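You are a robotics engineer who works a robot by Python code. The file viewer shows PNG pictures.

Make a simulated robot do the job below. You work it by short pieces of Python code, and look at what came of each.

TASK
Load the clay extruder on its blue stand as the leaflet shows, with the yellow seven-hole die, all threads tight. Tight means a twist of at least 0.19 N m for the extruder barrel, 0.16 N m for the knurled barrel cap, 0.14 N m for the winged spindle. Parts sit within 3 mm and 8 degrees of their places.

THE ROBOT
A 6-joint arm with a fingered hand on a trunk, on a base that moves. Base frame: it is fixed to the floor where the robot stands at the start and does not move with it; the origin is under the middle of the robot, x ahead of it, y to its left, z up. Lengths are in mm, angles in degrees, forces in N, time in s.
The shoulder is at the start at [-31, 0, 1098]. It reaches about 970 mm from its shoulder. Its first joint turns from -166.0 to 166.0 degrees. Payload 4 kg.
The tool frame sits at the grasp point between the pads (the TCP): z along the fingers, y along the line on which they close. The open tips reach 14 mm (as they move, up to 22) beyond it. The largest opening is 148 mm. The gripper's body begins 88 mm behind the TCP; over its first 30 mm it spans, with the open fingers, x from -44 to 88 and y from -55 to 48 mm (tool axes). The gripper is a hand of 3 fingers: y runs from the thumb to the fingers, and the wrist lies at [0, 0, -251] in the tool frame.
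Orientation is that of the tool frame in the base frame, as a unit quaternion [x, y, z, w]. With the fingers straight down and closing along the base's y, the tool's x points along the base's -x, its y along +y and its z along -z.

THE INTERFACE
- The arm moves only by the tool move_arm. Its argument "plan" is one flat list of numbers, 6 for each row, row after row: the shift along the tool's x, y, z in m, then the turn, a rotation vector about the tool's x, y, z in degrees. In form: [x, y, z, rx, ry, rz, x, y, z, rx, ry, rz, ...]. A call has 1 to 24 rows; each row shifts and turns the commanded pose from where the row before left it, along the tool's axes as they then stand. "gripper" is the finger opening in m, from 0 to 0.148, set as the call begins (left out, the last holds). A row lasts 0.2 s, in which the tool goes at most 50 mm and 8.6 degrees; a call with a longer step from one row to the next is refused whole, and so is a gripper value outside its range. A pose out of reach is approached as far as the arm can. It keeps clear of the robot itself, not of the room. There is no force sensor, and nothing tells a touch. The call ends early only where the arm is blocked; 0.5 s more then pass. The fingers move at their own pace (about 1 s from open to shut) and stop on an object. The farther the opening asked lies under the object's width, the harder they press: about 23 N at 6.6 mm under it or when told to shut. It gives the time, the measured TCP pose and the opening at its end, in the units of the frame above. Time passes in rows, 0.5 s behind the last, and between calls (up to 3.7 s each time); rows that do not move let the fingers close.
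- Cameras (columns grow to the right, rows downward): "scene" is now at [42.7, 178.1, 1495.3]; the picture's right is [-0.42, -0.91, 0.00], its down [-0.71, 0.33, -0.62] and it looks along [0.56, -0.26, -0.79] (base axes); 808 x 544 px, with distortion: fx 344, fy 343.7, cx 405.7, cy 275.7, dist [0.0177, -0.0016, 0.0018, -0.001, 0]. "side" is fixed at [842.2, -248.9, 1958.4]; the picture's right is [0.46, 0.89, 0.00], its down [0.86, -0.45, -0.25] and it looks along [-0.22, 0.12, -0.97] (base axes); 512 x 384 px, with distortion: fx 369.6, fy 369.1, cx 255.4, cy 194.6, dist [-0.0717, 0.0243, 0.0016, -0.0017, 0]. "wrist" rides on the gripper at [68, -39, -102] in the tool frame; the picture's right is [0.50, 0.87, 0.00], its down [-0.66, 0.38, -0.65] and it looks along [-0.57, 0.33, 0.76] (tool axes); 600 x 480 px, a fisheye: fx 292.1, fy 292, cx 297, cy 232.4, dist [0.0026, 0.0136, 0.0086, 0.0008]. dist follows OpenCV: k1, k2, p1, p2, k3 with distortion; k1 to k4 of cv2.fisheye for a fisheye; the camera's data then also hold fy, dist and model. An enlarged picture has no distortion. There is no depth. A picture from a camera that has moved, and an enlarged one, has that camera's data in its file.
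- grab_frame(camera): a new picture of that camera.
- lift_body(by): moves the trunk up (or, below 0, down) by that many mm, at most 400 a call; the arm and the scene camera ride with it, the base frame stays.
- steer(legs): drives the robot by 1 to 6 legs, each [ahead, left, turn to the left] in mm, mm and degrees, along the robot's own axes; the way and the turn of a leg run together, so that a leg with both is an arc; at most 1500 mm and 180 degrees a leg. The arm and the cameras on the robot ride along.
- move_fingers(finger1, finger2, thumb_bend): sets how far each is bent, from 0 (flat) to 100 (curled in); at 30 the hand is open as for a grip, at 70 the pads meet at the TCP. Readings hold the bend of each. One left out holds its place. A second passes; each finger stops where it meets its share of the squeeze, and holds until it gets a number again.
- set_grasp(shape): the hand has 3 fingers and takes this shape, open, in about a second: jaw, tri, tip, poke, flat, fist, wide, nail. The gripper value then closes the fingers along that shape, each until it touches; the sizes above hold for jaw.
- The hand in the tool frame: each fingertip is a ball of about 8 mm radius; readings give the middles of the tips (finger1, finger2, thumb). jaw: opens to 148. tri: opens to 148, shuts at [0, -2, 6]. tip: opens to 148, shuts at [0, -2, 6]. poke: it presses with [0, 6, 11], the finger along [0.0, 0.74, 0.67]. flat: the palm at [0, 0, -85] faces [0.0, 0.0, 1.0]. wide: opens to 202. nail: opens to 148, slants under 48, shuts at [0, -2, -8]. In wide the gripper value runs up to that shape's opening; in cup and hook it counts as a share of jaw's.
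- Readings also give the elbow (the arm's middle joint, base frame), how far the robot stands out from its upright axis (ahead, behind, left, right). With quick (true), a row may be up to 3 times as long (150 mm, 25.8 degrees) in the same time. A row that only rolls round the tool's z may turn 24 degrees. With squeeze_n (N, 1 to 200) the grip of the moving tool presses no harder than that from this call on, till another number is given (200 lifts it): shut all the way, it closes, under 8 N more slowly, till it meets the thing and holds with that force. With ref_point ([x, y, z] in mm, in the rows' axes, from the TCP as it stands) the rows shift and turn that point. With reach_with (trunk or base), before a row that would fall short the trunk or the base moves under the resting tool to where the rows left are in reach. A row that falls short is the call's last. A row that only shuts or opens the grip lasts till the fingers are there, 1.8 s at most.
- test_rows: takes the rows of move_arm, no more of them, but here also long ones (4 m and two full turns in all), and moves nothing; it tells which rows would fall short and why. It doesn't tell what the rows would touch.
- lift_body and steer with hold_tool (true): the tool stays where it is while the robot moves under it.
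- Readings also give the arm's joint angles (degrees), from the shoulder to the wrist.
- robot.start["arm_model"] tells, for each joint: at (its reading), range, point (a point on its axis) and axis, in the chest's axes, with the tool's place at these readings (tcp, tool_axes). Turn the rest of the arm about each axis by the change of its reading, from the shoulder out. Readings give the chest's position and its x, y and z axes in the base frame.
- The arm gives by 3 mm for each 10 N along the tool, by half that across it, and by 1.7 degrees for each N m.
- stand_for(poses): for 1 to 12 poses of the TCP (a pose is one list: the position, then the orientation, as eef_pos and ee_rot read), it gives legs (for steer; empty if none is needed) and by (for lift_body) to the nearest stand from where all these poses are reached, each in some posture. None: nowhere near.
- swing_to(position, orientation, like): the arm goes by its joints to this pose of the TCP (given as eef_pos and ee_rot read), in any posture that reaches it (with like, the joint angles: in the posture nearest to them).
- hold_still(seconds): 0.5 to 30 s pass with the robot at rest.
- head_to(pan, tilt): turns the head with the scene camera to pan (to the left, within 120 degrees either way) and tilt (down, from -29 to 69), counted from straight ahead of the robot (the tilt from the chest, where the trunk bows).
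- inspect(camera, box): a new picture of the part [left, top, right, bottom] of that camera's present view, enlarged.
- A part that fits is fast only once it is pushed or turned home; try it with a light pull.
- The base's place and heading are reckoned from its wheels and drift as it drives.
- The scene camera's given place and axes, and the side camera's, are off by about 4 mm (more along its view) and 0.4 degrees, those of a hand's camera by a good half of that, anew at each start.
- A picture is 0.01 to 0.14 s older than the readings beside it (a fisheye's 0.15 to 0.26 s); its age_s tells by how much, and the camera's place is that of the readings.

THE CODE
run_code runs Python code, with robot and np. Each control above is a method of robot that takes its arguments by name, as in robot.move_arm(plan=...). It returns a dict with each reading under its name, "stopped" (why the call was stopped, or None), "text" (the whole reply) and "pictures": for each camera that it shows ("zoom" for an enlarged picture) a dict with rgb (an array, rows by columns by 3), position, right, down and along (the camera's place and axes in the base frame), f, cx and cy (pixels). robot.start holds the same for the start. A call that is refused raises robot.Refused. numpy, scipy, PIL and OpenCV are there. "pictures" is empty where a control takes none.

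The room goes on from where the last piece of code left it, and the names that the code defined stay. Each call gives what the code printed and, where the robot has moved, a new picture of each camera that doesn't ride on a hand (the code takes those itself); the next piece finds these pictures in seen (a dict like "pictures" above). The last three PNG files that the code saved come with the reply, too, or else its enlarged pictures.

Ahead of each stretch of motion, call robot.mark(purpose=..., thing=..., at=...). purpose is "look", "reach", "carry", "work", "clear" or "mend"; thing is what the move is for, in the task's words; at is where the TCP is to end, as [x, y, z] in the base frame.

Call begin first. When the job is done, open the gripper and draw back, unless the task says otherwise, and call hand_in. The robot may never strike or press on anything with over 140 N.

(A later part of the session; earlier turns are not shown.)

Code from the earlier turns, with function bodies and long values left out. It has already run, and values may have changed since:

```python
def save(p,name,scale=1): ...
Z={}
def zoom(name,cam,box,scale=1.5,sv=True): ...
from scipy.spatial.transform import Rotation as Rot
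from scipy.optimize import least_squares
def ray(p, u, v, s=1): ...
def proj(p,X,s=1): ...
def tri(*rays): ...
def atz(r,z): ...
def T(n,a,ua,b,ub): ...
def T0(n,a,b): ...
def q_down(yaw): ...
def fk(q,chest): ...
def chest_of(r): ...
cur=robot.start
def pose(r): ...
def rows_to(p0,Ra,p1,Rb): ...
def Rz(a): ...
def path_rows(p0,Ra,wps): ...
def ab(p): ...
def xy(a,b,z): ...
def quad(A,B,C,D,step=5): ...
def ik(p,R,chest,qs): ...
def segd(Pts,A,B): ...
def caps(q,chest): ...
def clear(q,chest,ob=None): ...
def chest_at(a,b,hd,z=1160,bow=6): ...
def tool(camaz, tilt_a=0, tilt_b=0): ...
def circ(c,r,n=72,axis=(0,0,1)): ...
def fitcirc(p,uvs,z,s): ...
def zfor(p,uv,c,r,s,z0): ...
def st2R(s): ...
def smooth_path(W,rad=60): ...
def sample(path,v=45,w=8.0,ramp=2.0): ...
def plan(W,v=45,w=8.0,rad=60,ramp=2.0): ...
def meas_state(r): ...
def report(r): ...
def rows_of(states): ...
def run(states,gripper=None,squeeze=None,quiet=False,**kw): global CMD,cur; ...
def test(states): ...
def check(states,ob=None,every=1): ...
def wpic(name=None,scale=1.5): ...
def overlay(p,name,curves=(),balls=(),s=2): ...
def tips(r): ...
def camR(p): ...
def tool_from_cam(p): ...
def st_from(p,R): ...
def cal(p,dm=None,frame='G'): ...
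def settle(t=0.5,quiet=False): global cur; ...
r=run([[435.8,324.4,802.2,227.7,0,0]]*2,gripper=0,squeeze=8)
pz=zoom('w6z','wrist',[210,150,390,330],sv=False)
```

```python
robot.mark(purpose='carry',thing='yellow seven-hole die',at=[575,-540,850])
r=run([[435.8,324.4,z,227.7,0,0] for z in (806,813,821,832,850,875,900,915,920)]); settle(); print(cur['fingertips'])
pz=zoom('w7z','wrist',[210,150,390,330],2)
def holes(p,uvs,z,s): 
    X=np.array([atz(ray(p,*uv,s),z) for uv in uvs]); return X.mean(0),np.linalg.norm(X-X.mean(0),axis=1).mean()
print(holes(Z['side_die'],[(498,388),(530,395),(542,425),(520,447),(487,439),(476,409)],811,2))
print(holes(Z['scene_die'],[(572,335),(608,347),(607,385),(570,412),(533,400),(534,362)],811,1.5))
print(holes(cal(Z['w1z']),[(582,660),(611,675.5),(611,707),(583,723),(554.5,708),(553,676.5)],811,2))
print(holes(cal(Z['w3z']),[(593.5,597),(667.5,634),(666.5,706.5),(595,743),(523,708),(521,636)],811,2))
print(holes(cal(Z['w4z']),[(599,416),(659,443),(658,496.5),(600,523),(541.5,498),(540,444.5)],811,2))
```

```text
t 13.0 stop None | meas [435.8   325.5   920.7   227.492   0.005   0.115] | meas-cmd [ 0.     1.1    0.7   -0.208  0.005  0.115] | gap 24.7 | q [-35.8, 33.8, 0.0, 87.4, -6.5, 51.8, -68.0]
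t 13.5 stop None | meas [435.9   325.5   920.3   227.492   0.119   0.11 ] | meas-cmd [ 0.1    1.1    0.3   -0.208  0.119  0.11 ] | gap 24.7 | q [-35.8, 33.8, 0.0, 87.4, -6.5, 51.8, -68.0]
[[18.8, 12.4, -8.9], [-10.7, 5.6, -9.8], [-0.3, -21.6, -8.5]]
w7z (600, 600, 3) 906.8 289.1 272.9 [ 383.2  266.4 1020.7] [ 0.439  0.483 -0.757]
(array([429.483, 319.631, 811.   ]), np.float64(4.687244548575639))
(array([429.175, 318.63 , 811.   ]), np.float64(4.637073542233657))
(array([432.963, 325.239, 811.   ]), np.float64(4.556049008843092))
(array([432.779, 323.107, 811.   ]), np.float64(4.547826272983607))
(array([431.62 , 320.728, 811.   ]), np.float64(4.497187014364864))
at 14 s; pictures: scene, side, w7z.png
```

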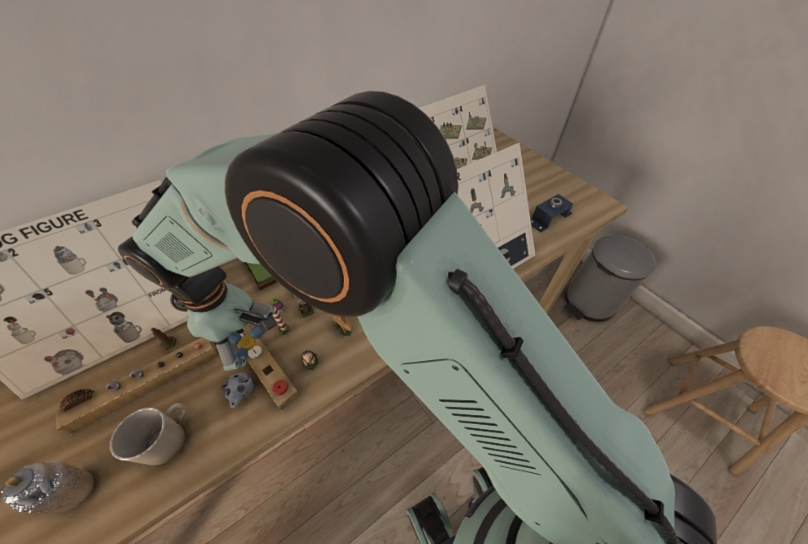

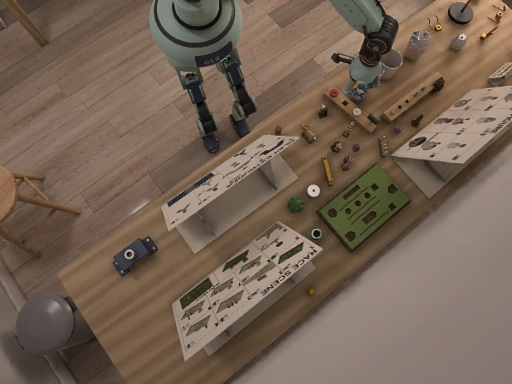

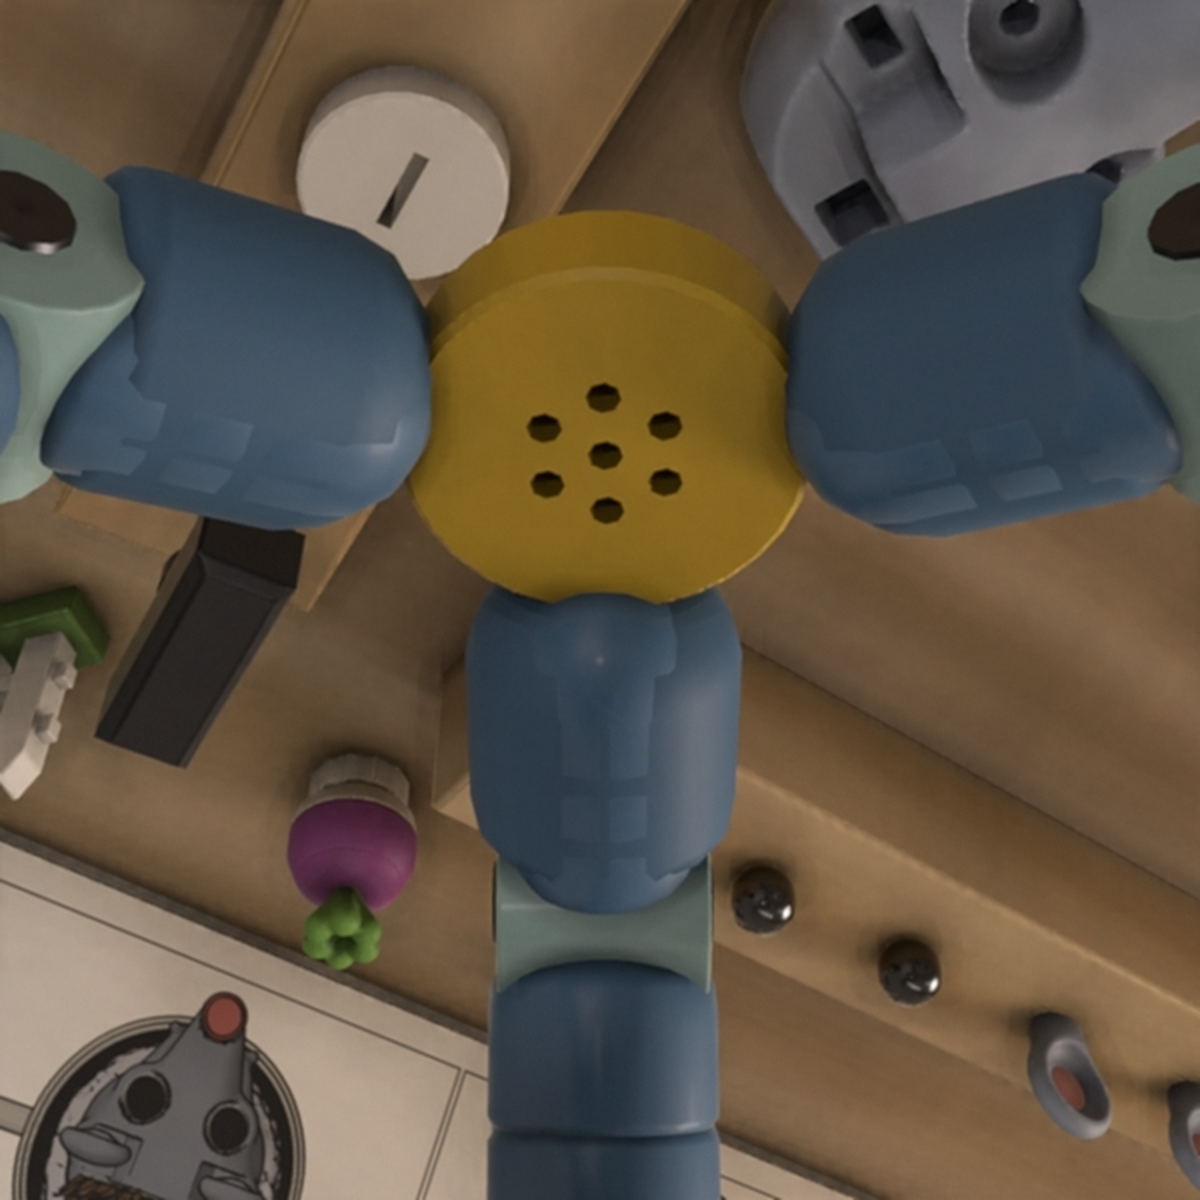

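```python
DM=np.array([1.3,-2.35,-2.65,0,0,0])
zoom('w7b','wrist',[230,20,430,200],sv=False)
zoom('side_r0','side',[140,0,260,90],2)
r=robot.lift_body(by=60); cur=r; print(r['text'])
zoom('side_r1','side',[140,0,260,90],2)
```

```text
w7b (600, 600, 3) 677.6 192.4 663.1 [ 383.2  266.4 1020.7] [ 0.439  0.483 -0.757]
side_r0 (384, 512, 3) 1499.3 485.5 811.8 [ 842.2 -248.9 1958.4] [-0.222  0.115 -0.968]
time: 14.8
eef_pos: [434.9, 326.1, 977.7]
ee_rot: [-0.153, 0.988, 0.0, 0.0]
finger_gap: 24.5
shape: nail
bend: [68.0, 73.0, 55.0]
fingertips: [[20.4, 11.3, -8.9], [-11.0, 7.6, -9.3], [-0.3, -21.6, -8.5]]
joint angles: [-36.6, 35.6, 0.0, 92.0, -3.8, 48.8, -68.6]
elbow: [212.7, 148.9, 1427.5]
trunk travel left (down, up): [-310.0, 7.0]
robot x, y, heading: [0.7, -1.1, -0.2]
stands out: [494.0, 260.0, 384.0, 260.0]
chest position: [-40.0, 0.1, 1165.9]
chest axes: [[0.9968, 0.0, -0.0804], [0.0, 1.0, -0.0002], [0.0804, 0.0002, 0.9968]]
head pan, tilt: [-24.8, 52.0]
side_r1 (384, 512, 3) 1499.3 485.5 811.8 [ 842.2 -248.9 1958.4] [-0.222  0.115 -0.968]
at 15 s; pictures: scene, side, side_r0.png, side_r1.png
```

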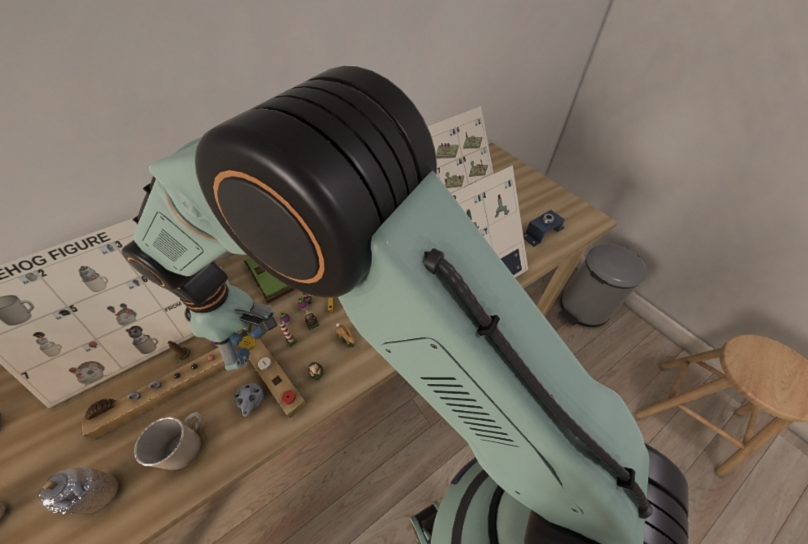

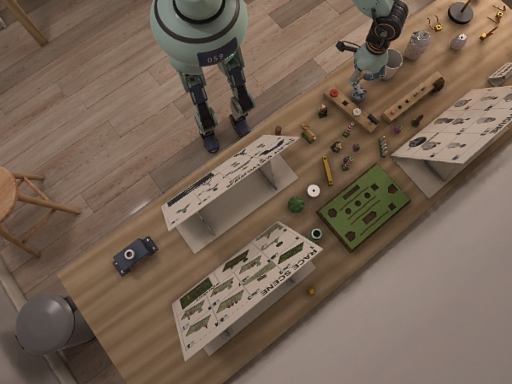

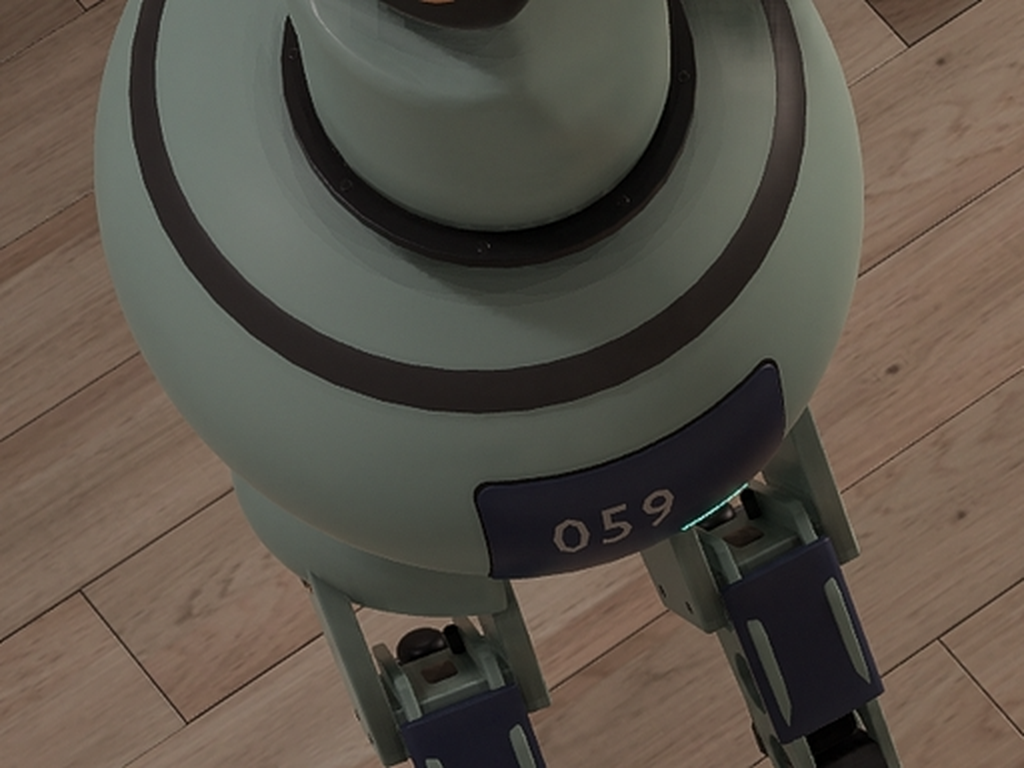

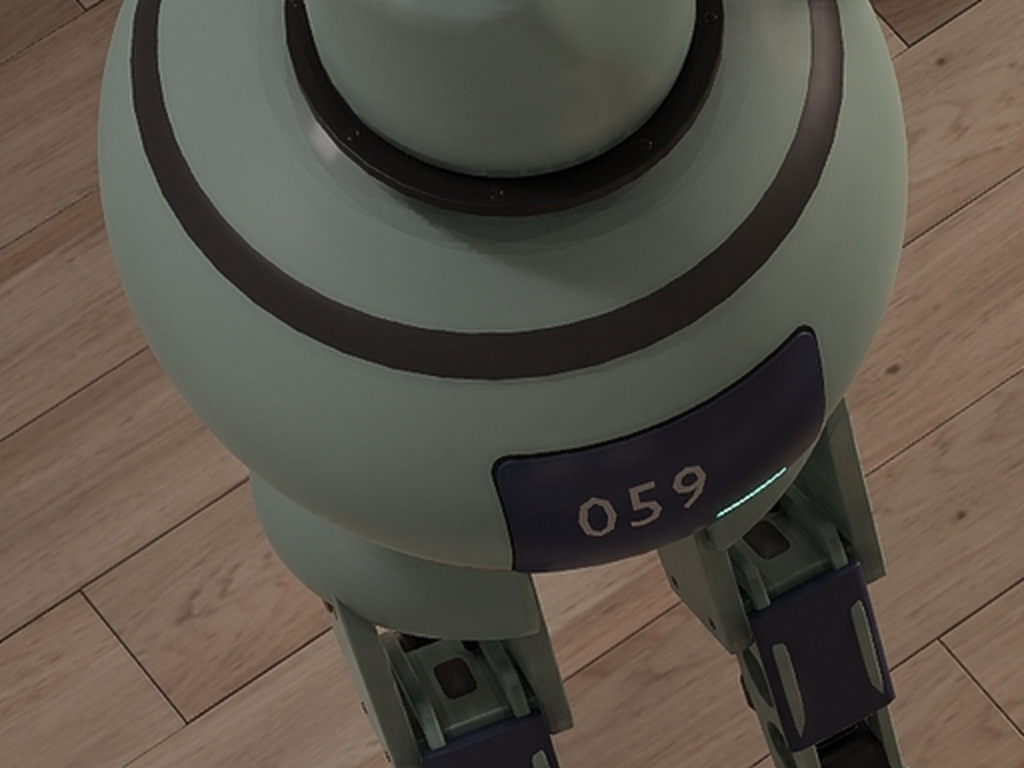

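```python
def fitsph(p,uvs):
    rs=[ray(p,*uv,2) for uv in uvs]
    f=lambda k:[np.linalg.norm(np.cross(np.array([k[0],0,k[1]])-o,d))-k[2] for o,d in rs]
    r=least_squares(f,[-100,800,170]); return r.x,np.abs(r.fun).max()
print(fitsph(Z['side_r1'],[(120,2),(98,150),(130,310),(250,470),(400,555),(540,571),(680,541),(830,420),(908,190),(870,2)]))
print(fitsph(Z['side_r0'],[(124,2),(95,160),(130,320),(235,472),(400,565),(520,578),(660,540),(790,425),(863,190),(815,2)]))
def chest_for(a,b,hd):  # shoulder at table coords a,b
    return chest_at(a,b,hd,z=1163.5,bow=4.6)
for sa,sb in [(220,-240),(235,-240),(235,-280),(250,-260)]:
    ch=chest_for(sa,sb,25); print('---',sa,sb)
    for n,pp,t in [('piston',[927,-100,808],tool(131,-3,0)),('barrel',[782,-14,855],tool(101,0,5)),('clay',[415,59,822],tool(130,0,0)),('cap',[653,61,805],tool(101)),('spindle',[538,354,845],tool(200)),('stand',[575,-540,850],tool(200)),('standhi',[575,-540,1100],tool(200)),('over',xy(520,-100,1160),tool(150))]:
        q,e=ik(np.array(pp,float),t,ch,[0 if n not in('stand','standhi') else 70,40,0,80,0,50,0]); print(n,q.round(0),round(e,1),clear(q,ch))
```

```text
(array([-63.537, 882.589, 167.042]), np.float64(4.360836451991474))
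(array([-110.554,  818.514,  167.136]), np.float64(2.7187599557256874))
--- 220 -240
piston [17. 67.  0. 58.  2. 48. -4.] 0.0 [('clayleaf', 'upper', 118.4), ('race', 'fore', 4.4), ('wall', 'palm', 3.7)]
barrel [ 4. 48.  0. 92. -8. 37. 46.] 0.0 [('clayleaf', 'fore', 164.9), ('race', 'palm', 13.4), ('wall', 'wristh', 120.0)]
clay [-33.  37.   0. 142.  40.  -4.   8.] 0.0 [('clayleaf', 'f1a', -6.3), ('race', 'f1a', 261.9), ('wall', 'fore', 447.0)]
cap [ -8.  47.   0. 109.  -2.  20.  54.] 0.0 [('clayleaf', 'wristh', 55.6), ('race', 'f1a', 97.0), ('wall', 'wristh', 230.1)]
spindle [-38.  57.   0.  75.  -4.  45. -14.] 0.0 [('clayleaf', 'upper', 215.7), ('race', 'f2a', 420.5), ('wall', 'wristh', 306.2)]
stand [  72.   44.    0.  111.   11.   24. -137.] 0.0 [('clayleaf', 'palm', 104.6), ('race', 'f1b', 165.1), ('wall', 'wristh', 412.0)]
standhi [  75.   17.    0.  104.    5.   57. -133.] 0.0 [('clayleaf', 'f1b', 149.0), ('race', 'f1b', 285.2), ('wall', 'wristh', 412.5)]
over [-12.  -9.   0. 123.  -1.  62.   7.] 0.0 [('clayleaf', 'f1b', 92.0), ('race', 'f1b', 288.2), ('wall', 'wristh', 362.2)]
--- 235 -240
piston [17. 64.  0. 64.  2. 45. -4.] 0.0 [('clayleaf', 'upper', 126.6), ('race', 'fore', 7.1), ('wall', 'palm', 3.7)]
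barrel [ 3. 46.  0. 95. -8. 35. 47.] 0.0 [('clayleaf', 'fore', 167.7), ('race', 'palm', 13.4), ('wall', 'wristh', 119.7)]
clay [-35.  37.   0. 143.  30.  -5.  20.] 0.0 [('clayleaf', 'f1a', -6.3), ('race', 'f1a', 261.9), ('wall', 'fore', 440.6)]
cap [ -9.  46.   0. 112.  -2.  18.  55.] 0.0 [('clayleaf', 'wristh', 55.3), ('race', 'f1a', 97.0), ('wall', 'wristh', 229.8)]
spindle [-39.  56.   0.  78.  -4.  43. -13.] 0.0 [('clayleaf', 'upper', 213.0), ('race', 'f2a', 420.5), ('wall', 'wristh', 306.1)]
stand [  74.   43.    0.  113.   11.   23. -139.] 0.0 [('clayleaf', 'palm', 104.6), ('race', 'f1b', 165.1), ('wall', 'wristh', 411.7)]
standhi [  76.   16.    0.  106.    5.   57. -134.] 0.0 [('clayleaf', 'f1b', 149.0), ('race', 'f1b', 285.2), ('wall', 'wristh', 412.3)]
over [-13. -11.   0. 125.  -1.  62.   9.] 0.0 [('clayleaf', 'f1b', 92.0), ('race', 'f1b', 288.2), ('wall', 'wristh', 361.8)]
--- 235 -280
piston [13. 64.  0. 64.  1. 44. -0.] 0.0 [('clayleaf', 'upper', 127.0), ('race', 'fore', 7.3), ('wall', 'palm', 3.7)]
barrel [-1. 47.  0. 93. -8. 37. 51.] 0.0 [('clayleaf', 'fore', 166.9), ('race', 'palm', 13.4), ('wall', 'wristh', 118.5)]
clay [-40.  38.   0. 138.  96.  -3. -42.] 0.0 [('clayleaf', 'f1a', -6.3), ('race', 'f1a', 261.9), ('wall', 'fore', 456.8)]
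cap [-13.  47.   0. 109.  -3.  20.  60.] 0.0 [('clayleaf', 'wristh', 53.7), ('race', 'f1a', 97.0), ('wall', 'wristh', 228.4)]
spindle [-41.  60.   0.  68.  -4.  49. -11.] 0.0 [('clayleaf', 'upper', 198.7), ('race', 'f2a', 420.5), ('wall', 'wristh', 306.0)]
stand [  71.   41.    0.  119.   13.   19. -139.] 0.0 [('clayleaf', 'palm', 104.6), ('race', 'f1b', 165.1), ('wall', 'wristh', 411.7)]
standhi [  74.   12.    0.  112.    5.   55. -132.] 0.0 [('clayleaf', 'f1b', 149.0), ('race', 'f1b', 285.2), ('wall', 'wristh', 412.6)]
over [-19.  -8.   0. 122.  -2.  62.  15.] 0.0 [('clayleaf', 'f1b', 92.0), ('race', 'f1b', 288.2), ('wall', 'wristh', 360.0)]
--- 250 -260
piston [15. 62.  0. 69.  2. 42. -3.] 0.0 [('clayleaf', 'upper', 132.4), ('race', 'fore', 9.8), ('wall', 'palm', 3.7)]
barrel [ 1. 45.  0. 98. -9. 34. 50.] 0.0 [('clayleaf', 'fore', 169.9), ('race', 'palm', 13.4), ('wall', 'wristh', 118.9)]
clay [-40.  38.   0. 142.  40.  -5.  15.] 0.0 [('clayleaf', 'f1a', -6.3), ('race', 'f1a', 261.9), ('wall', 'fore', 443.8)]
cap [-12.  45.   0. 113.  -3.  17.  59.] 0.0 [('clayleaf', 'wristh', 54.1), ('race', 'f1a', 97.0), ('wall', 'wristh', 228.7)]
spindle [-41.  57.   0.  76.  -4.  44. -11.] 0.0 [('clayleaf', 'upper', 204.1), ('race', 'f2a', 420.5), ('wall', 'wristh', 306.0)]
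stand [  74.   41.    0.  118.   13.   20. -141.] 0.0 [('clayleaf', 'palm', 104.6), ('race', 'f1b', 165.1), ('wall', 'wristh', 411.5)]
standhi [  77.   13.    0.  111.    5.   55. -135.] 0.0 [('clayleaf', 'f1b', 149.0), ('race', 'f1b', 285.2), ('wall', 'wristh', 412.2)]
over [-18. -12.   0. 125.  -2.  62.  14.] 0.0 [('clayleaf', 'f1b', 92.0), ('race', 'f1b', 288.2), ('wall', 'wristh', 360.5)]
at 15 s; pictures: none, as the robot has not moved
```

```python
cp,cR=chest_of(cur); sc=robot.grab_frame(camera='scene')['pictures']['scene']
HC=cR.T@(sc['position']-cp); print(HC)
def los(q,ch,target,frac=0.8):
    cam=ch[0]+ch[1]@HC; pts=cam+np.linspace(0.02,frac,80)[:,None]*(np.array(target)-cam); C=caps(q,ch)
    return {k:round(float(segd(pts,C[k][0],C[k][1]).min()),0) for k in('upper','fore','wristh')}
for sa,sb,hd in [(232,-335,15),(232,-335,25),(232,-335,35),(232,-310,20),(232,-355,25)]:
    ch=chest_for(sa,sb,hd); print('---',sa,sb,hd)
    for n,pp,t in [('piston',[927,-100,808],tool(131,-3,0)),('barrel',[782,-14,855],tool(101,0,3)),('clay',[415,59,824],tool(101,0,0)),('clayup',[415,59,1000],tool(101,0,0)),('spindle',[538,354,845],tool(200)),('stand',[575,-540,845],tool(214)),('stand2',[575,-540,940],tool(214))]:
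        q,e=ik(np.array(pp,float),t,ch,[-30 if 'stand' not in n else 70,40,0,80,0,50,0]); el=fk(q,ch)[2][3]
        print(n,q.round(0),round(e,1),[c for c in clear(q,ch) if c[2]<40],'elbow-head',round(np.linalg.norm(el-ch[0]-ch[1]@HC)),los(q,ch,pp) if 'stand' in n else '')
```

```text
[ 44.925 178.221 398.351]
--- 232 -335 15
piston [-1. 65.  0. 62. -1. 46.  6.] 0.0 [('race', 'fore', 6.4), ('wall', 'palm', 3.7)] elbow-head 469 
barrel [-15.  49.   0.  89.  -6.  39.  54.] 0.0 [('race', 'palm', 9.8)] elbow-head 349 
clay [-54.  40.   0. 130. 153.  -8. -65.] 0.0 [('clayleaf', 'f1b', -1.2)] elbow-head 202 
clayup [-56.  13.   0. 130.  -7.  35.  96.] 0.0 [] elbow-head 102 
spindle [-54.  70.   0.  48.  -4.  59.  -9.] 0.0 [] elbow-head 382 
stand [  56.   38.    0.  128.   17.   13. -152.] 0.0 [] elbow-head 433 {'upper': 70.0, 'fore': 168.0, 'wristh': 148.0}
stand2 [  57.   23.    0.  128.    9.   26. -144.] 0.0 [] elbow-head 349 {'upper': 70.0, 'fore': 174.0, 'wristh': 161.0}
--- 232 -335 25
piston [ 9. 65.  0. 62.  1. 46.  5.] 0.0 [('race', 'fore', 6.4), ('wall', 'palm', 3.7)] elbow-head 492 
barrel [-5. 49.  0. 89. -5. 39. 53.] 0.0 [('race', 'palm', 9.8)] elbow-head 374 
clay [ -45.   40.    0.  130. -203.   -8.  292.] 0.0 [('clayleaf', 'f1b', -1.2)] elbow-head 221 
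clayup [-46.  12.   0. 130.  -6.  35.  95.] 0.0 [] elbow-head 122 
spindle [-44.  69.   0.  48.  -4.  59. -10.] 0.0 [] elbow-head 396 
stand [  66.   38.    0.  128.   19.   13. -154.] 0.0 [] elbow-head 447 {'upper': 56.0, 'fore': 172.0, 'wristh': 151.0}
stand2 [  67.   24.    0.  128.   10.   26. -145.] 0.0 [] elbow-head 361 {'upper': 55.0, 'fore': 177.0, 'wristh': 164.0}
--- 232 -335 35
piston [19. 65.  0. 62.  2. 46.  4.] 0.0 [('race', 'fore', 6.3), ('wall', 'palm', 3.7)] elbow-head 515 
barrel [ 5. 49.  0. 89. -4. 39. 52.] 0.0 [('race', 'palm', 9.8)] elbow-head 399 
clay [ -35.   39.    0.  130. -559.   -8.  648.] 0.0 [('clayleaf', 'f1b', -1.2)] elbow-head 244 
clayup [-36.  12.   0. 130.  -5.  35.  94.] 0.0 [] elbow-head 141 
spindle [-34.  69.   0.  48.  -3.  59. -10.] 0.0 [] elbow-head 413 
stand [  76.   39.    0.  128.   20.   13. -155.] 0.0 [] elbow-head 458 {'upper': 40.0, 'fore': 174.0, 'wristh': 152.0}
stand2 [  77.   25.    0.  128.   10.   26. -145.] 0.0 [] elbow-head 372 {'upper': 38.0, 'fore': 180.0, 'wristh': 167.0}
--- 232 -310 20
piston [ 6. 65.  0. 62.  0. 45.  3.] 0.0 [('race', 'fore', 6.6), ('wall', 'palm', 3.7)] elbow-head 484 
barrel [-8. 48.  0. 91. -6. 37. 51.] 0.0 [('race', 'palm', 9.8)] elbow-head 363 
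clay [-47.  39.   0. 133. 143.  -6. -57.] 0.0 [('clayleaf', 'f1b', -1.2)] elbow-head 211 
clayup [-49.  10.   0. 134.  -6.  33.  93.] 0.0 [] elbow-head 119 
spindle [-48.  65.   0.  58.  -4.  54. -10.] 0.0 [] elbow-head 365 
stand [  64.   39.    0.  124.   16.   16. -153.] 0.0 [] elbow-head 449 {'upper': 60.0, 'fore': 173.0, 'wristh': 154.0}
stand2 [  65.   25.    0.  125.    9.   28. -146.] 0.0 [] elbow-head 369 {'upper': 59.0, 'fore': 179.0, 'wristh': 167.0}
--- 232 -355 25
piston [ 7. 65.  0. 61.  0. 46.  7.] 0.0 [('race', 'fore', 6.0), ('wall', 'palm', 3.7)] elbow-head 490 
barrel [-7. 50.  0. 87. -5. 40. 55.] 0.0 [('race', 'palm', 9.8)] elbow-head 373 
clay [ -46.   40.    0.  127. -199.  -10.  288.] 0.0 [('clayleaf', 'f1b', -1.2)] elbow-head 222 
clayup [-48.  14.   0. 127.  -6.  36.  96.] 0.0 [] elbow-head 119 
spindle [-45.  74.   0.  39.  -4.  64.  -9.] 0.0 [] elbow-head 421 
stand [  64.   37.    0.  130.   22.   11. -155.] 0.0 [] elbow-head 439 {'upper': 58.0, 'fore': 169.0, 'wristh': 147.0}
stand2 [  66.   22.    0.  131.   10.   25. -144.] 0.0 [] elbow-head 351 {'upper': 57.0, 'fore': 175.0, 'wristh': 161.0}
at 15 s; pictures: none, as the robot has not moved
```

```python
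def leg_to(a,b,hd):
    x0,y0,h0=cur['robot x, y, heading']; tgt=xy(a,b,0)[:2]+10*np.array([np.cos(np.radians(hd)),np.sin(np.radians(hd))])
    d=tgt-[x0,y0]; th=np.radians(hd-h0); ang=-(np.radians(h0)+th/2); k=1/np.sinc(th/2/np.pi)
    return [float(k*(np.cos(ang)*d[0]-np.sin(ang)*d[1])),float(k*(np.sin(ang)*d[0]+np.cos(ang)*d[1])),float(hd-h0)],tgt
ch=chest_for(135,-280,20)
for n,pp,t in [('barrel',[782,-14,855],tool(101,0,3)),('clay',[415,59,824],tool(101,0,0)),('clayup',[415,59,1000],tool(101,0,0)),('stand',[575,-540,845],tool(214)),('stand2',[575,-540,940],tool(214))]:
    q,e=ik(np.array(pp,float),t,ch,[-30 if 'stand' not in n else 70,40,0,80,0,50,0]); el=fk(q,ch)[2][3]
    print(n,q.round(0),round(e,1),[c for c in clear(q,ch) if c[2]<40],'elbow-head',round(np.linalg.norm(el-ch[0]-ch[1]@HC)),los(q,ch,pp) if 'stand' in n else '')
leg,tgt=leg_to(135,-280,20); print(leg,tgt)
r=robot.steer(legs=[leg]); cur=r; print(r['text'])
```

```text
barrel [-3. 59.  0. 66. -4. 51. 44.] 0.0 [('race', 'palm', 9.8)] elbow-head 435 
clay [-33.  40.   0. 126. -14.  10.  86.] 0.0 [('clayleaf', 'f1b', -1.2)] elbow-head 252 
clayup [-34.  14.   0. 126.  -4.  36.  77.] 0.0 [] elbow-head 147 
stand [  56.   45.    0.  107.    9.   26. -138.] 0.0 [] elbow-head 472 {'upper': 71.0, 'fore': 178.0, 'wristh': 165.0}
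stand2 [  57.   33.    0.  108.    6.   37. -136.] 0.0 [] elbow-head 408 {'upper': 71.0, 'fore': 186.0, 'wristh': 177.0}
[150.47307300696696, -275.82538970862123, 20.2] [ 195.343 -245.676]
time: 18.2
eef_pos: [494.3, 208.8, 979.2]
ee_rot: [-0.325, 0.946, -0.001, 0.001]
finger_gap: 24.5
shape: nail
bend: [68.0, 73.0, 55.0]
fingertips: [[18.7, 11.8, -8.5], [-11.4, 5.9, -9.3], [-0.3, -21.6, -8.5]]
joint angles: [-36.6, 35.4, 0.0, 92.0, -3.8, 48.9, -68.5]
elbow: [343.1, -33.4, 1427.6]
trunk travel left (down, up): [-310.0, 7.0]
robot x, y, heading: [193.6, -243.1, 20.0]
stands out: [495.0, 260.0, 383.0, 260.0]
chest position: [159.4, -260.2, 1165.6]
chest axes: [[0.9352, 0.3447, -0.0814], [-0.3458, 0.9383, 0.0002], [0.0764, 0.0279, 0.9967]]
head pan, tilt: [-24.8, 52.0]
at 18 s; pictures: scene, side
```

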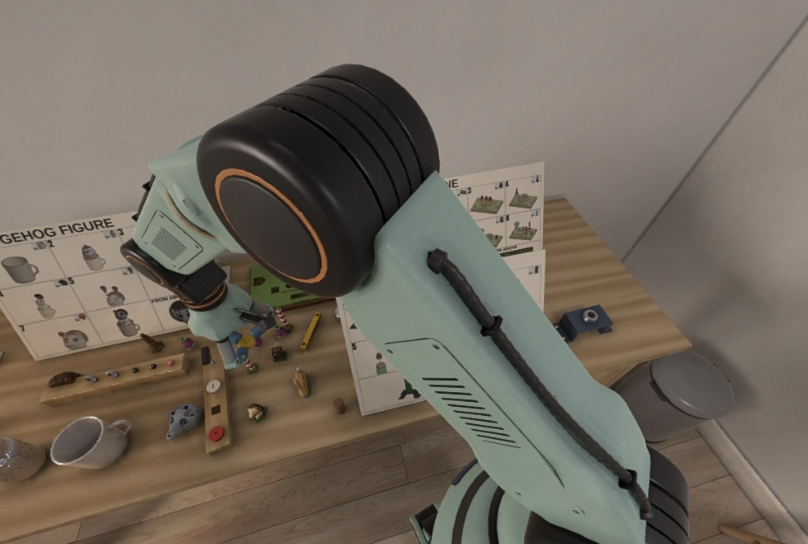

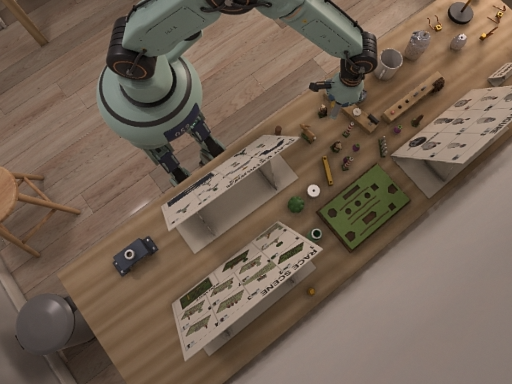

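```python
CMD=meas_state(cur); print(CMD)
pw=wpic(); print(st_from(*tool_from_cam(pw)))
zoom('scene_stand2','scene',[555,293,625,343],1.5)
zoom('scene_blk2','scene',[190,340,370,460],1.5)
```

```text
[494.3   208.8   979.2   247.921  -0.129   0.098]
[493.34  208.653 978.584 247.871  -0.101   0.167]
scene_stand2 (545, 808, 3) 3748.5 -1595.7 -184.7 [ 171.5  -66.  1559.3] [ 0.614 -0.049 -0.788]
scene_blk2 (545, 808, 3) 1559.1 968.1 -286.1 [ 171.5  -66.  1559.3] [ 0.614 -0.049 -0.788]
at 18 s; pictures: scene_stand2.png, scene_blk2.png
```

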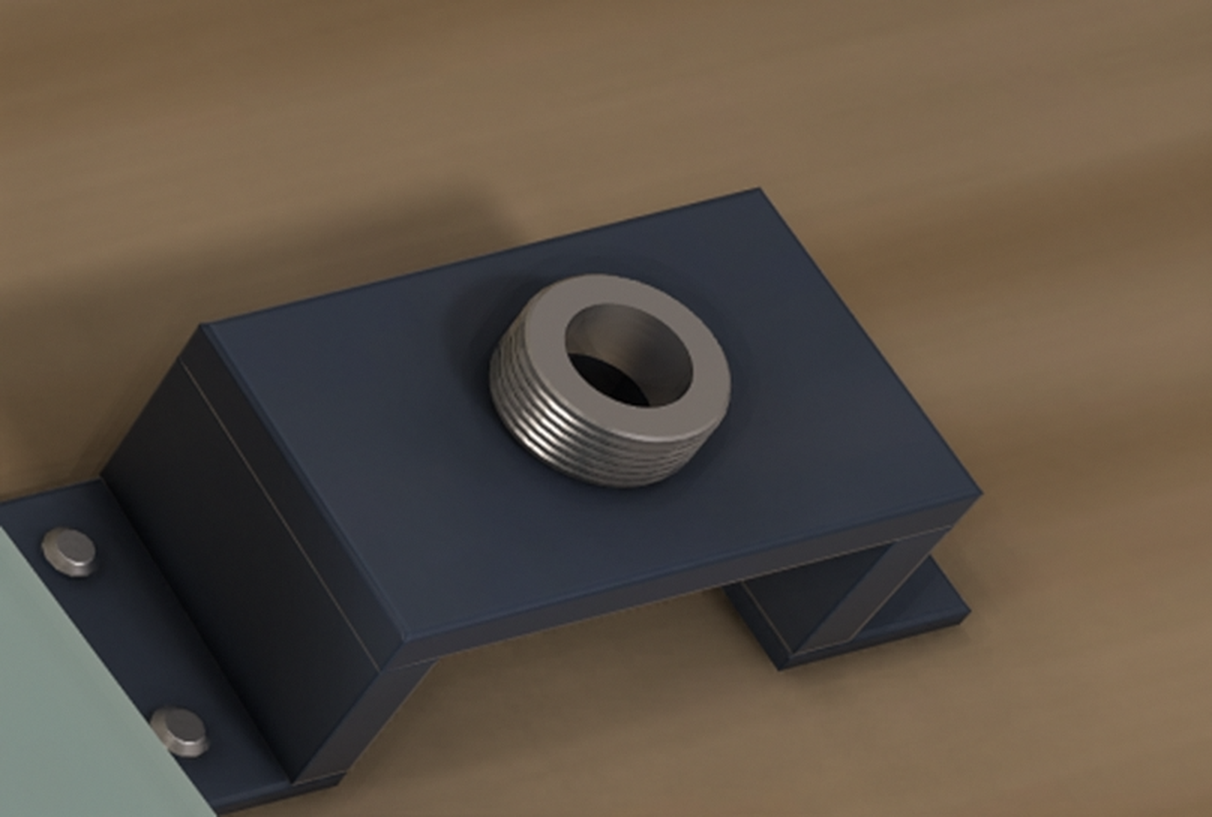

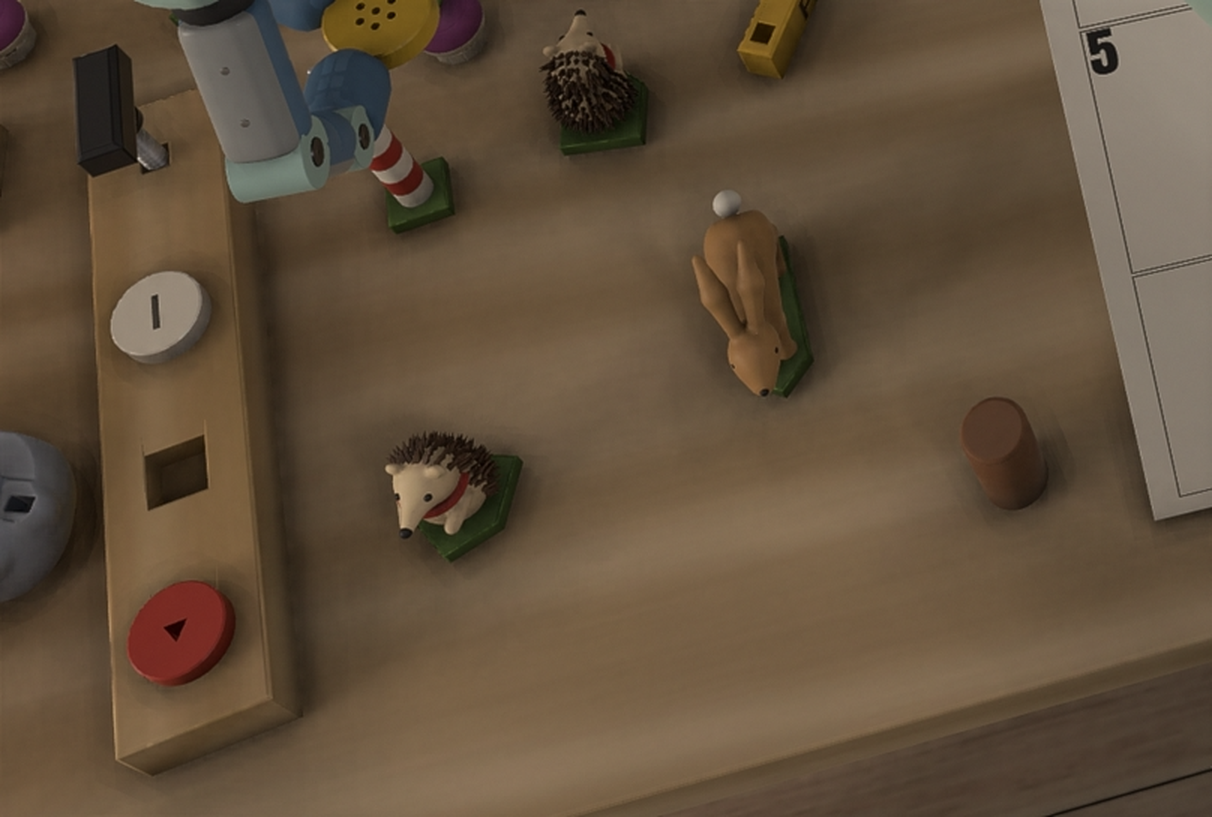

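```python
print('collar',atz(ray(Z['scene_stand2'],629,355,1.5),843),atz(ray(Z['scene_stand'],676,259,1.5),843),atz(ray(Z['side_stand'],419.5,371,2),843))
print('red',atz(ray(Z['scene_blk2'],177,629,1.5),811),atz(ray(Z['scene_block'],636,623,1.5),811))
print('white',atz(ray(Z['scene_blk2'],156.5,312,1.5),811),atz(ray(Z['scene_block'],434,335,1.5),811))
print('clay',atz(ray(Z['scene_blk2'],994,429,1.5),827),atz(ray(Z['scene_clay'],522,323,1.5),827))
print('leaf',atz(ray(Z['scene_blk2'],1155,519,1.5),782),atz(ray(Z['scene_clay'],900,473,1.5),782))
print(fitcirc(Z['scene_stand2'],[(565,335),(615,303),(693,372),(648,407)],843,1.5))
print(fitcirc(Z['scene_stand2'],[(524,330),(600,274),(731,385),(655,440)],843,1.5))
CMD=np.array([494.0,208.8,979.5,247.9,0,0])
print(ab(CMD[:3]))
```

```text
collar [ 574.992 -548.877  843.   ] [ 572.775 -548.839  843.   ] [ 575.564 -539.206  843.   ]
red [383.674 301.067 811.   ] [379.741 303.119 811.   ]
white [483.278 332.389 811.   ] [479.284 334.862 811.   ]
clay [418.264  56.398 827.   ] [413.886  56.81  827.   ]
leaf [400.674  11.352 782.   ] [396.153  11.367 782.   ]
(array([ 575.075, -548.879,    9.042]), np.float64(0.0004118700436226419))
(array([ 574.825, -548.523,   14.503]), np.float64(0.10005728549629467))
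[524.765 110.704 979.5  ]
at 18 s; pictures: none, as the robot has not moved
```

```python
KN=[70,-42]; TIP=[24,-8]
def caps(q,chest):
    p,R,pts,axs=fk(q,chest); W=pts[5]; L=lambda *v:p+R@np.array(v,float)
    C={'upper':(pts[1],pts[3],65),'fore':(W-axs[4]*330,W-axs[4]*50,50),'wristh':(W-axs[5]*18,W+axs[5]*18,48),
       'neck':(L(0,0,-215),L(0,0,-150),42),'palm':(L(0,0,-118),L(0,0,-105),49),'cam':(L(72,-42,-108),L(35,-20,-120),17)}
    for i,a in enumerate((30,150,270)):
        c,s=np.cos(np.radians(a)),np.sin(np.radians(a))
        C['f%da'%i]=(L(40*c,40*s,-88),L(KN[0]*c,KN[0]*s,KN[1]),11);C['f%db'%i]=(L(KN[0]*c,KN[0]*s,KN[1]),L(TIP[0]*c,TIP[0]*s,TIP[1]),10)
    if HELD: C['held']=(L(0,0,HELD[0]),L(0,0,HELD[1]),HELD[2])
    return C
HELD=[-5,0,20]
def W_(a,b,z,az,ta=0,tb=0): return list(xy(a,b,z))+[az,ta,tb]
sts=plan([W_(490,20,1075,243),W_(468,-250,1090,230),W_(462,-610,1070,217),[584,-541.6,960,214,0,0],[584,-541.6,880,214,0,0]],rad=[100,120,100,60])
check(sts);test(sts)
r=run(sts); r=robot.head_to(pan=-55,tilt=50); cur=r; report(r)
pw=wpic('w8'); print(st_from(*tool_from_cam(pw)))
pz=zoom('w8z','wrist',[220,100,380,260],2)
```

```text
23 rows; end q [  56.   41.    0.  106.    8.   31. -137.] {'clayleaf': ('f1b', 47.3, array([ 554., -422., 1075.])), 'race': ('f1a', 161.0, array([ 584., -542.,  880.])), 'wall': ('wristh', 354.8, array([493., 201., 987.]))}
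23 rows: every row is in reach
fingertips at the last pose, as now bent (base frame): [[562.0, -531.0, 890.0], [593.0, -535.0, 890.0], [584.0, -563.0, 890.0]]
t 23.4 stop None | meas [ 583.4   -540.1    882.     213.784   -0.245   -0.077] | meas-cmd [-0.6    1.5    2.    -0.216 -0.245 -0.077] | gap 24.5 | q [56.5, 40.2, 0.0, 106.9, 7.9, 30.4, -136.7]
t 24.7 stop None | meas [ 583.3   -540.     882.     213.784   -0.245   -0.077] | meas-cmd [-0.7    1.6    2.    -0.216 -0.245 -0.077] | gap 24.5 | q [56.5, 40.2, 0.0, 106.9, 7.9, 30.4, -136.7]
[ 582.11  -539.291  881.797  213.7     -0.109    0.079]
w8z (600, 600, 3) 993.3 287.8 500.2 [ 516.5 -582.8  983.7] [ 0.546  0.363 -0.755]
at 25 s; pictures: scene, side, w8.png, w8z.png
```

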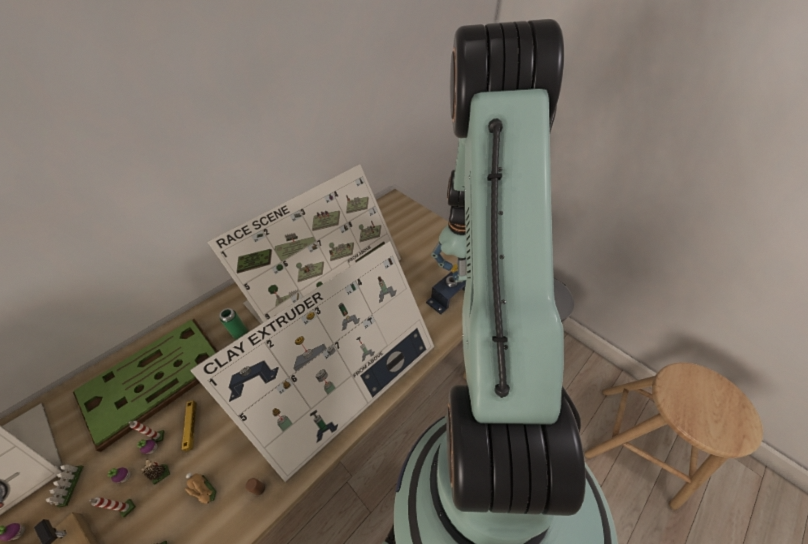

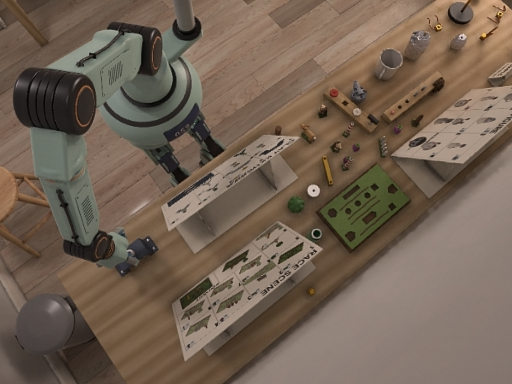

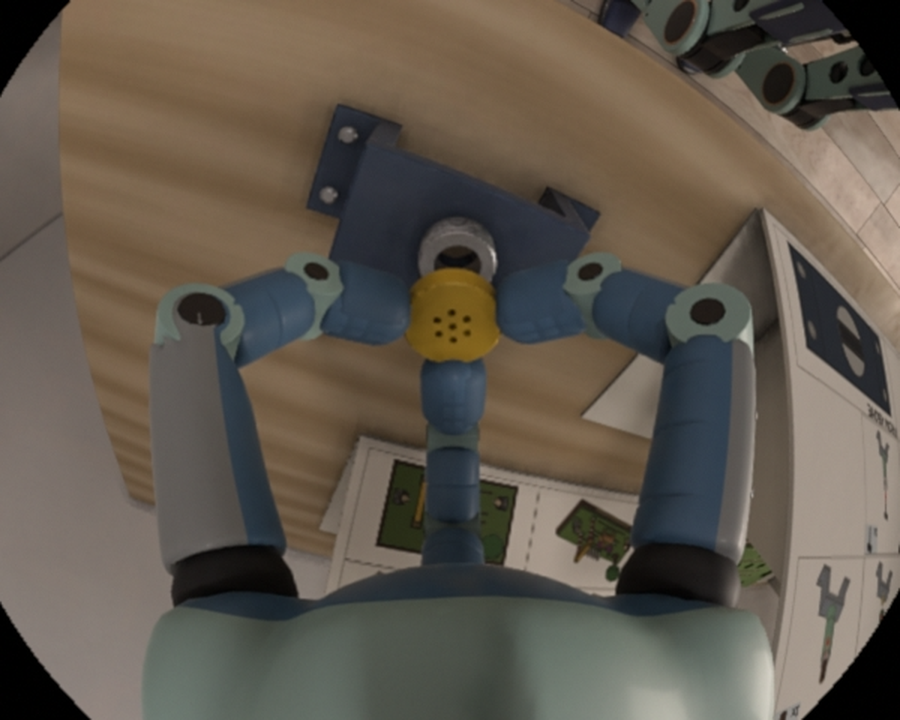

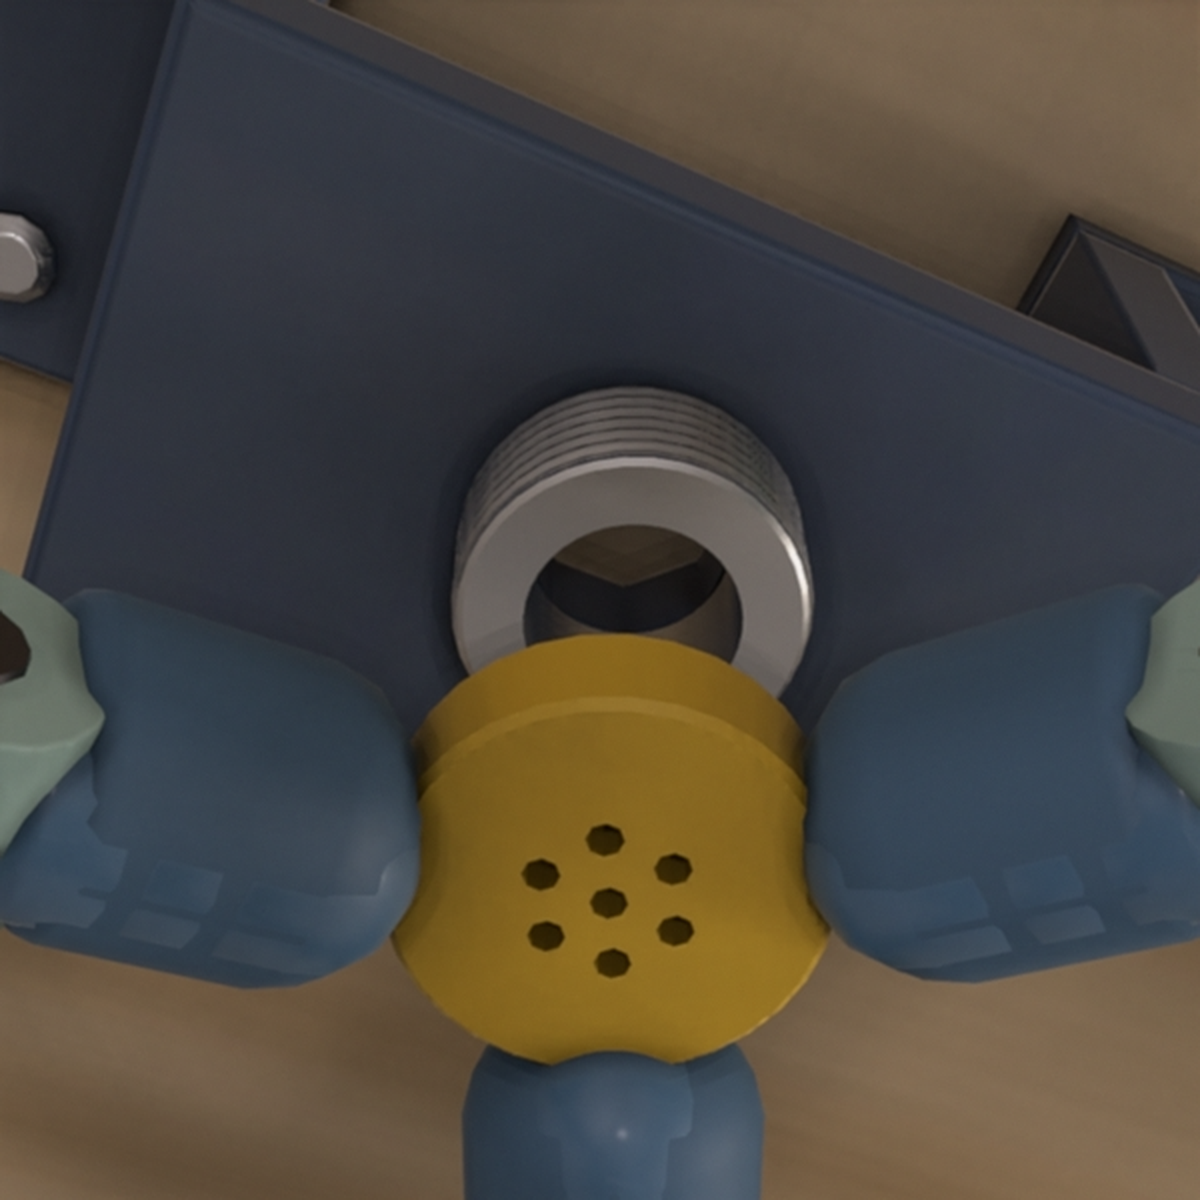

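```python
b=cal(Z['w8z']); tpG,tRG=tool_from_cam(Z['w8z'])
def posefit(p,uvs,s,r0,z0):
    # six-hole pattern: centre, tilt
    def model(k):
        R=Rot.from_rotvec([k[3],k[4],0]); a=k[5]+np.arange(6)*np.pi/3
        return np.array(k[:3])+R.apply(np.stack([r0*np.cos(a),r0*np.sin(a),0*a],1))
    X=np.array([atz(ray(p,*uv,s),z0) for uv in uvs]);c=X.mean(0);a0=np.arctan2(*(X[0]-c)[1::-1])
    best=None
    for sg in (1,-1):
        U=np.array(uvs,float)[(np.arange(6)*sg)%6]
        r=least_squares(lambda k:(proj(p,model(k),s)-U).ravel(),np.r_[c,0,0,a0])
        if best is None or r.cost<best.cost: best=r
    return best.x[:3],np.degrees(best.x[3:5]),np.abs(best.fun).max()
print('die',posefit(b,[(604.5,839.5),(673,868.5),(675,931),(612.5,963),(546,936),(540.5,874.5)],2,4.65,890),tpG)
for z in (888,890,892): print(z,atz(ray(b,608.5,902.5,2),z),fitcirc(b,[(610,697),(480,737),(745,730),(392,930),(828,930),(480,1035),(740,1035)],z,2))
for z in (841,843,845):
    print(z,fitcirc(b,[(524,622),(555,555),(633,524),(710,552),(742,620)],z,2),fitcirc(b,[(452,615),(505,507),(633,458),(762,505),(814,612),(783,690),(470,672)],z,2))
zoom('scene_s3','scene',[425,245,480,295],1.5)
zoom('side_s3','side',[105,232,160,275],2)
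```

```text
die (array([ 577.249, -541.781,  890.12 ]), array([ 2.299, -2.094]), np.float64(0.3176399403689629)) [ 582.11  -539.291  881.797]
888 [ 578.594 -540.841  888.   ] (array([ 578.058, -540.962,   14.391]), np.float64(0.34313549958191203))
890 [ 577.308 -541.744  890.   ] (array([ 576.783, -541.863,   14.099]), np.float64(0.33615765258281627))
892 [ 576.022 -542.646  892.   ] (array([ 575.508, -542.763,   13.806]), np.float64(0.32917980559478366))
841 (array([ 583.362, -534.547,    9.052]), np.float64(0.044049457075484355)) (array([ 583.239, -534.655,   14.716]), np.float64(0.3133100101340318))
843 (array([ 582.426, -535.245,    8.927]), np.float64(0.043443341223524)) (array([ 582.304, -535.351,   14.513]), np.float64(0.30899889768842925))
845 (array([ 581.49 , -535.942,    8.803]), np.float64(0.04283722535259038)) (array([ 581.37 , -536.047,   14.311]), np.float64(0.3046877853056458))
scene_s3 (545, 808, 3) 3748.5 -105.8 334.7 [ 159.6 -104.1 1561.9] [ 0.529 -0.366 -0.766]
side_s3 (384, 512, 3) 3233.3 1340.3 -328.5 [ 842.2 -248.9 1958.4] [-0.222  0.115 -0.968]
at 25 s; pictures: scene_s3.png, side_s3.png
```

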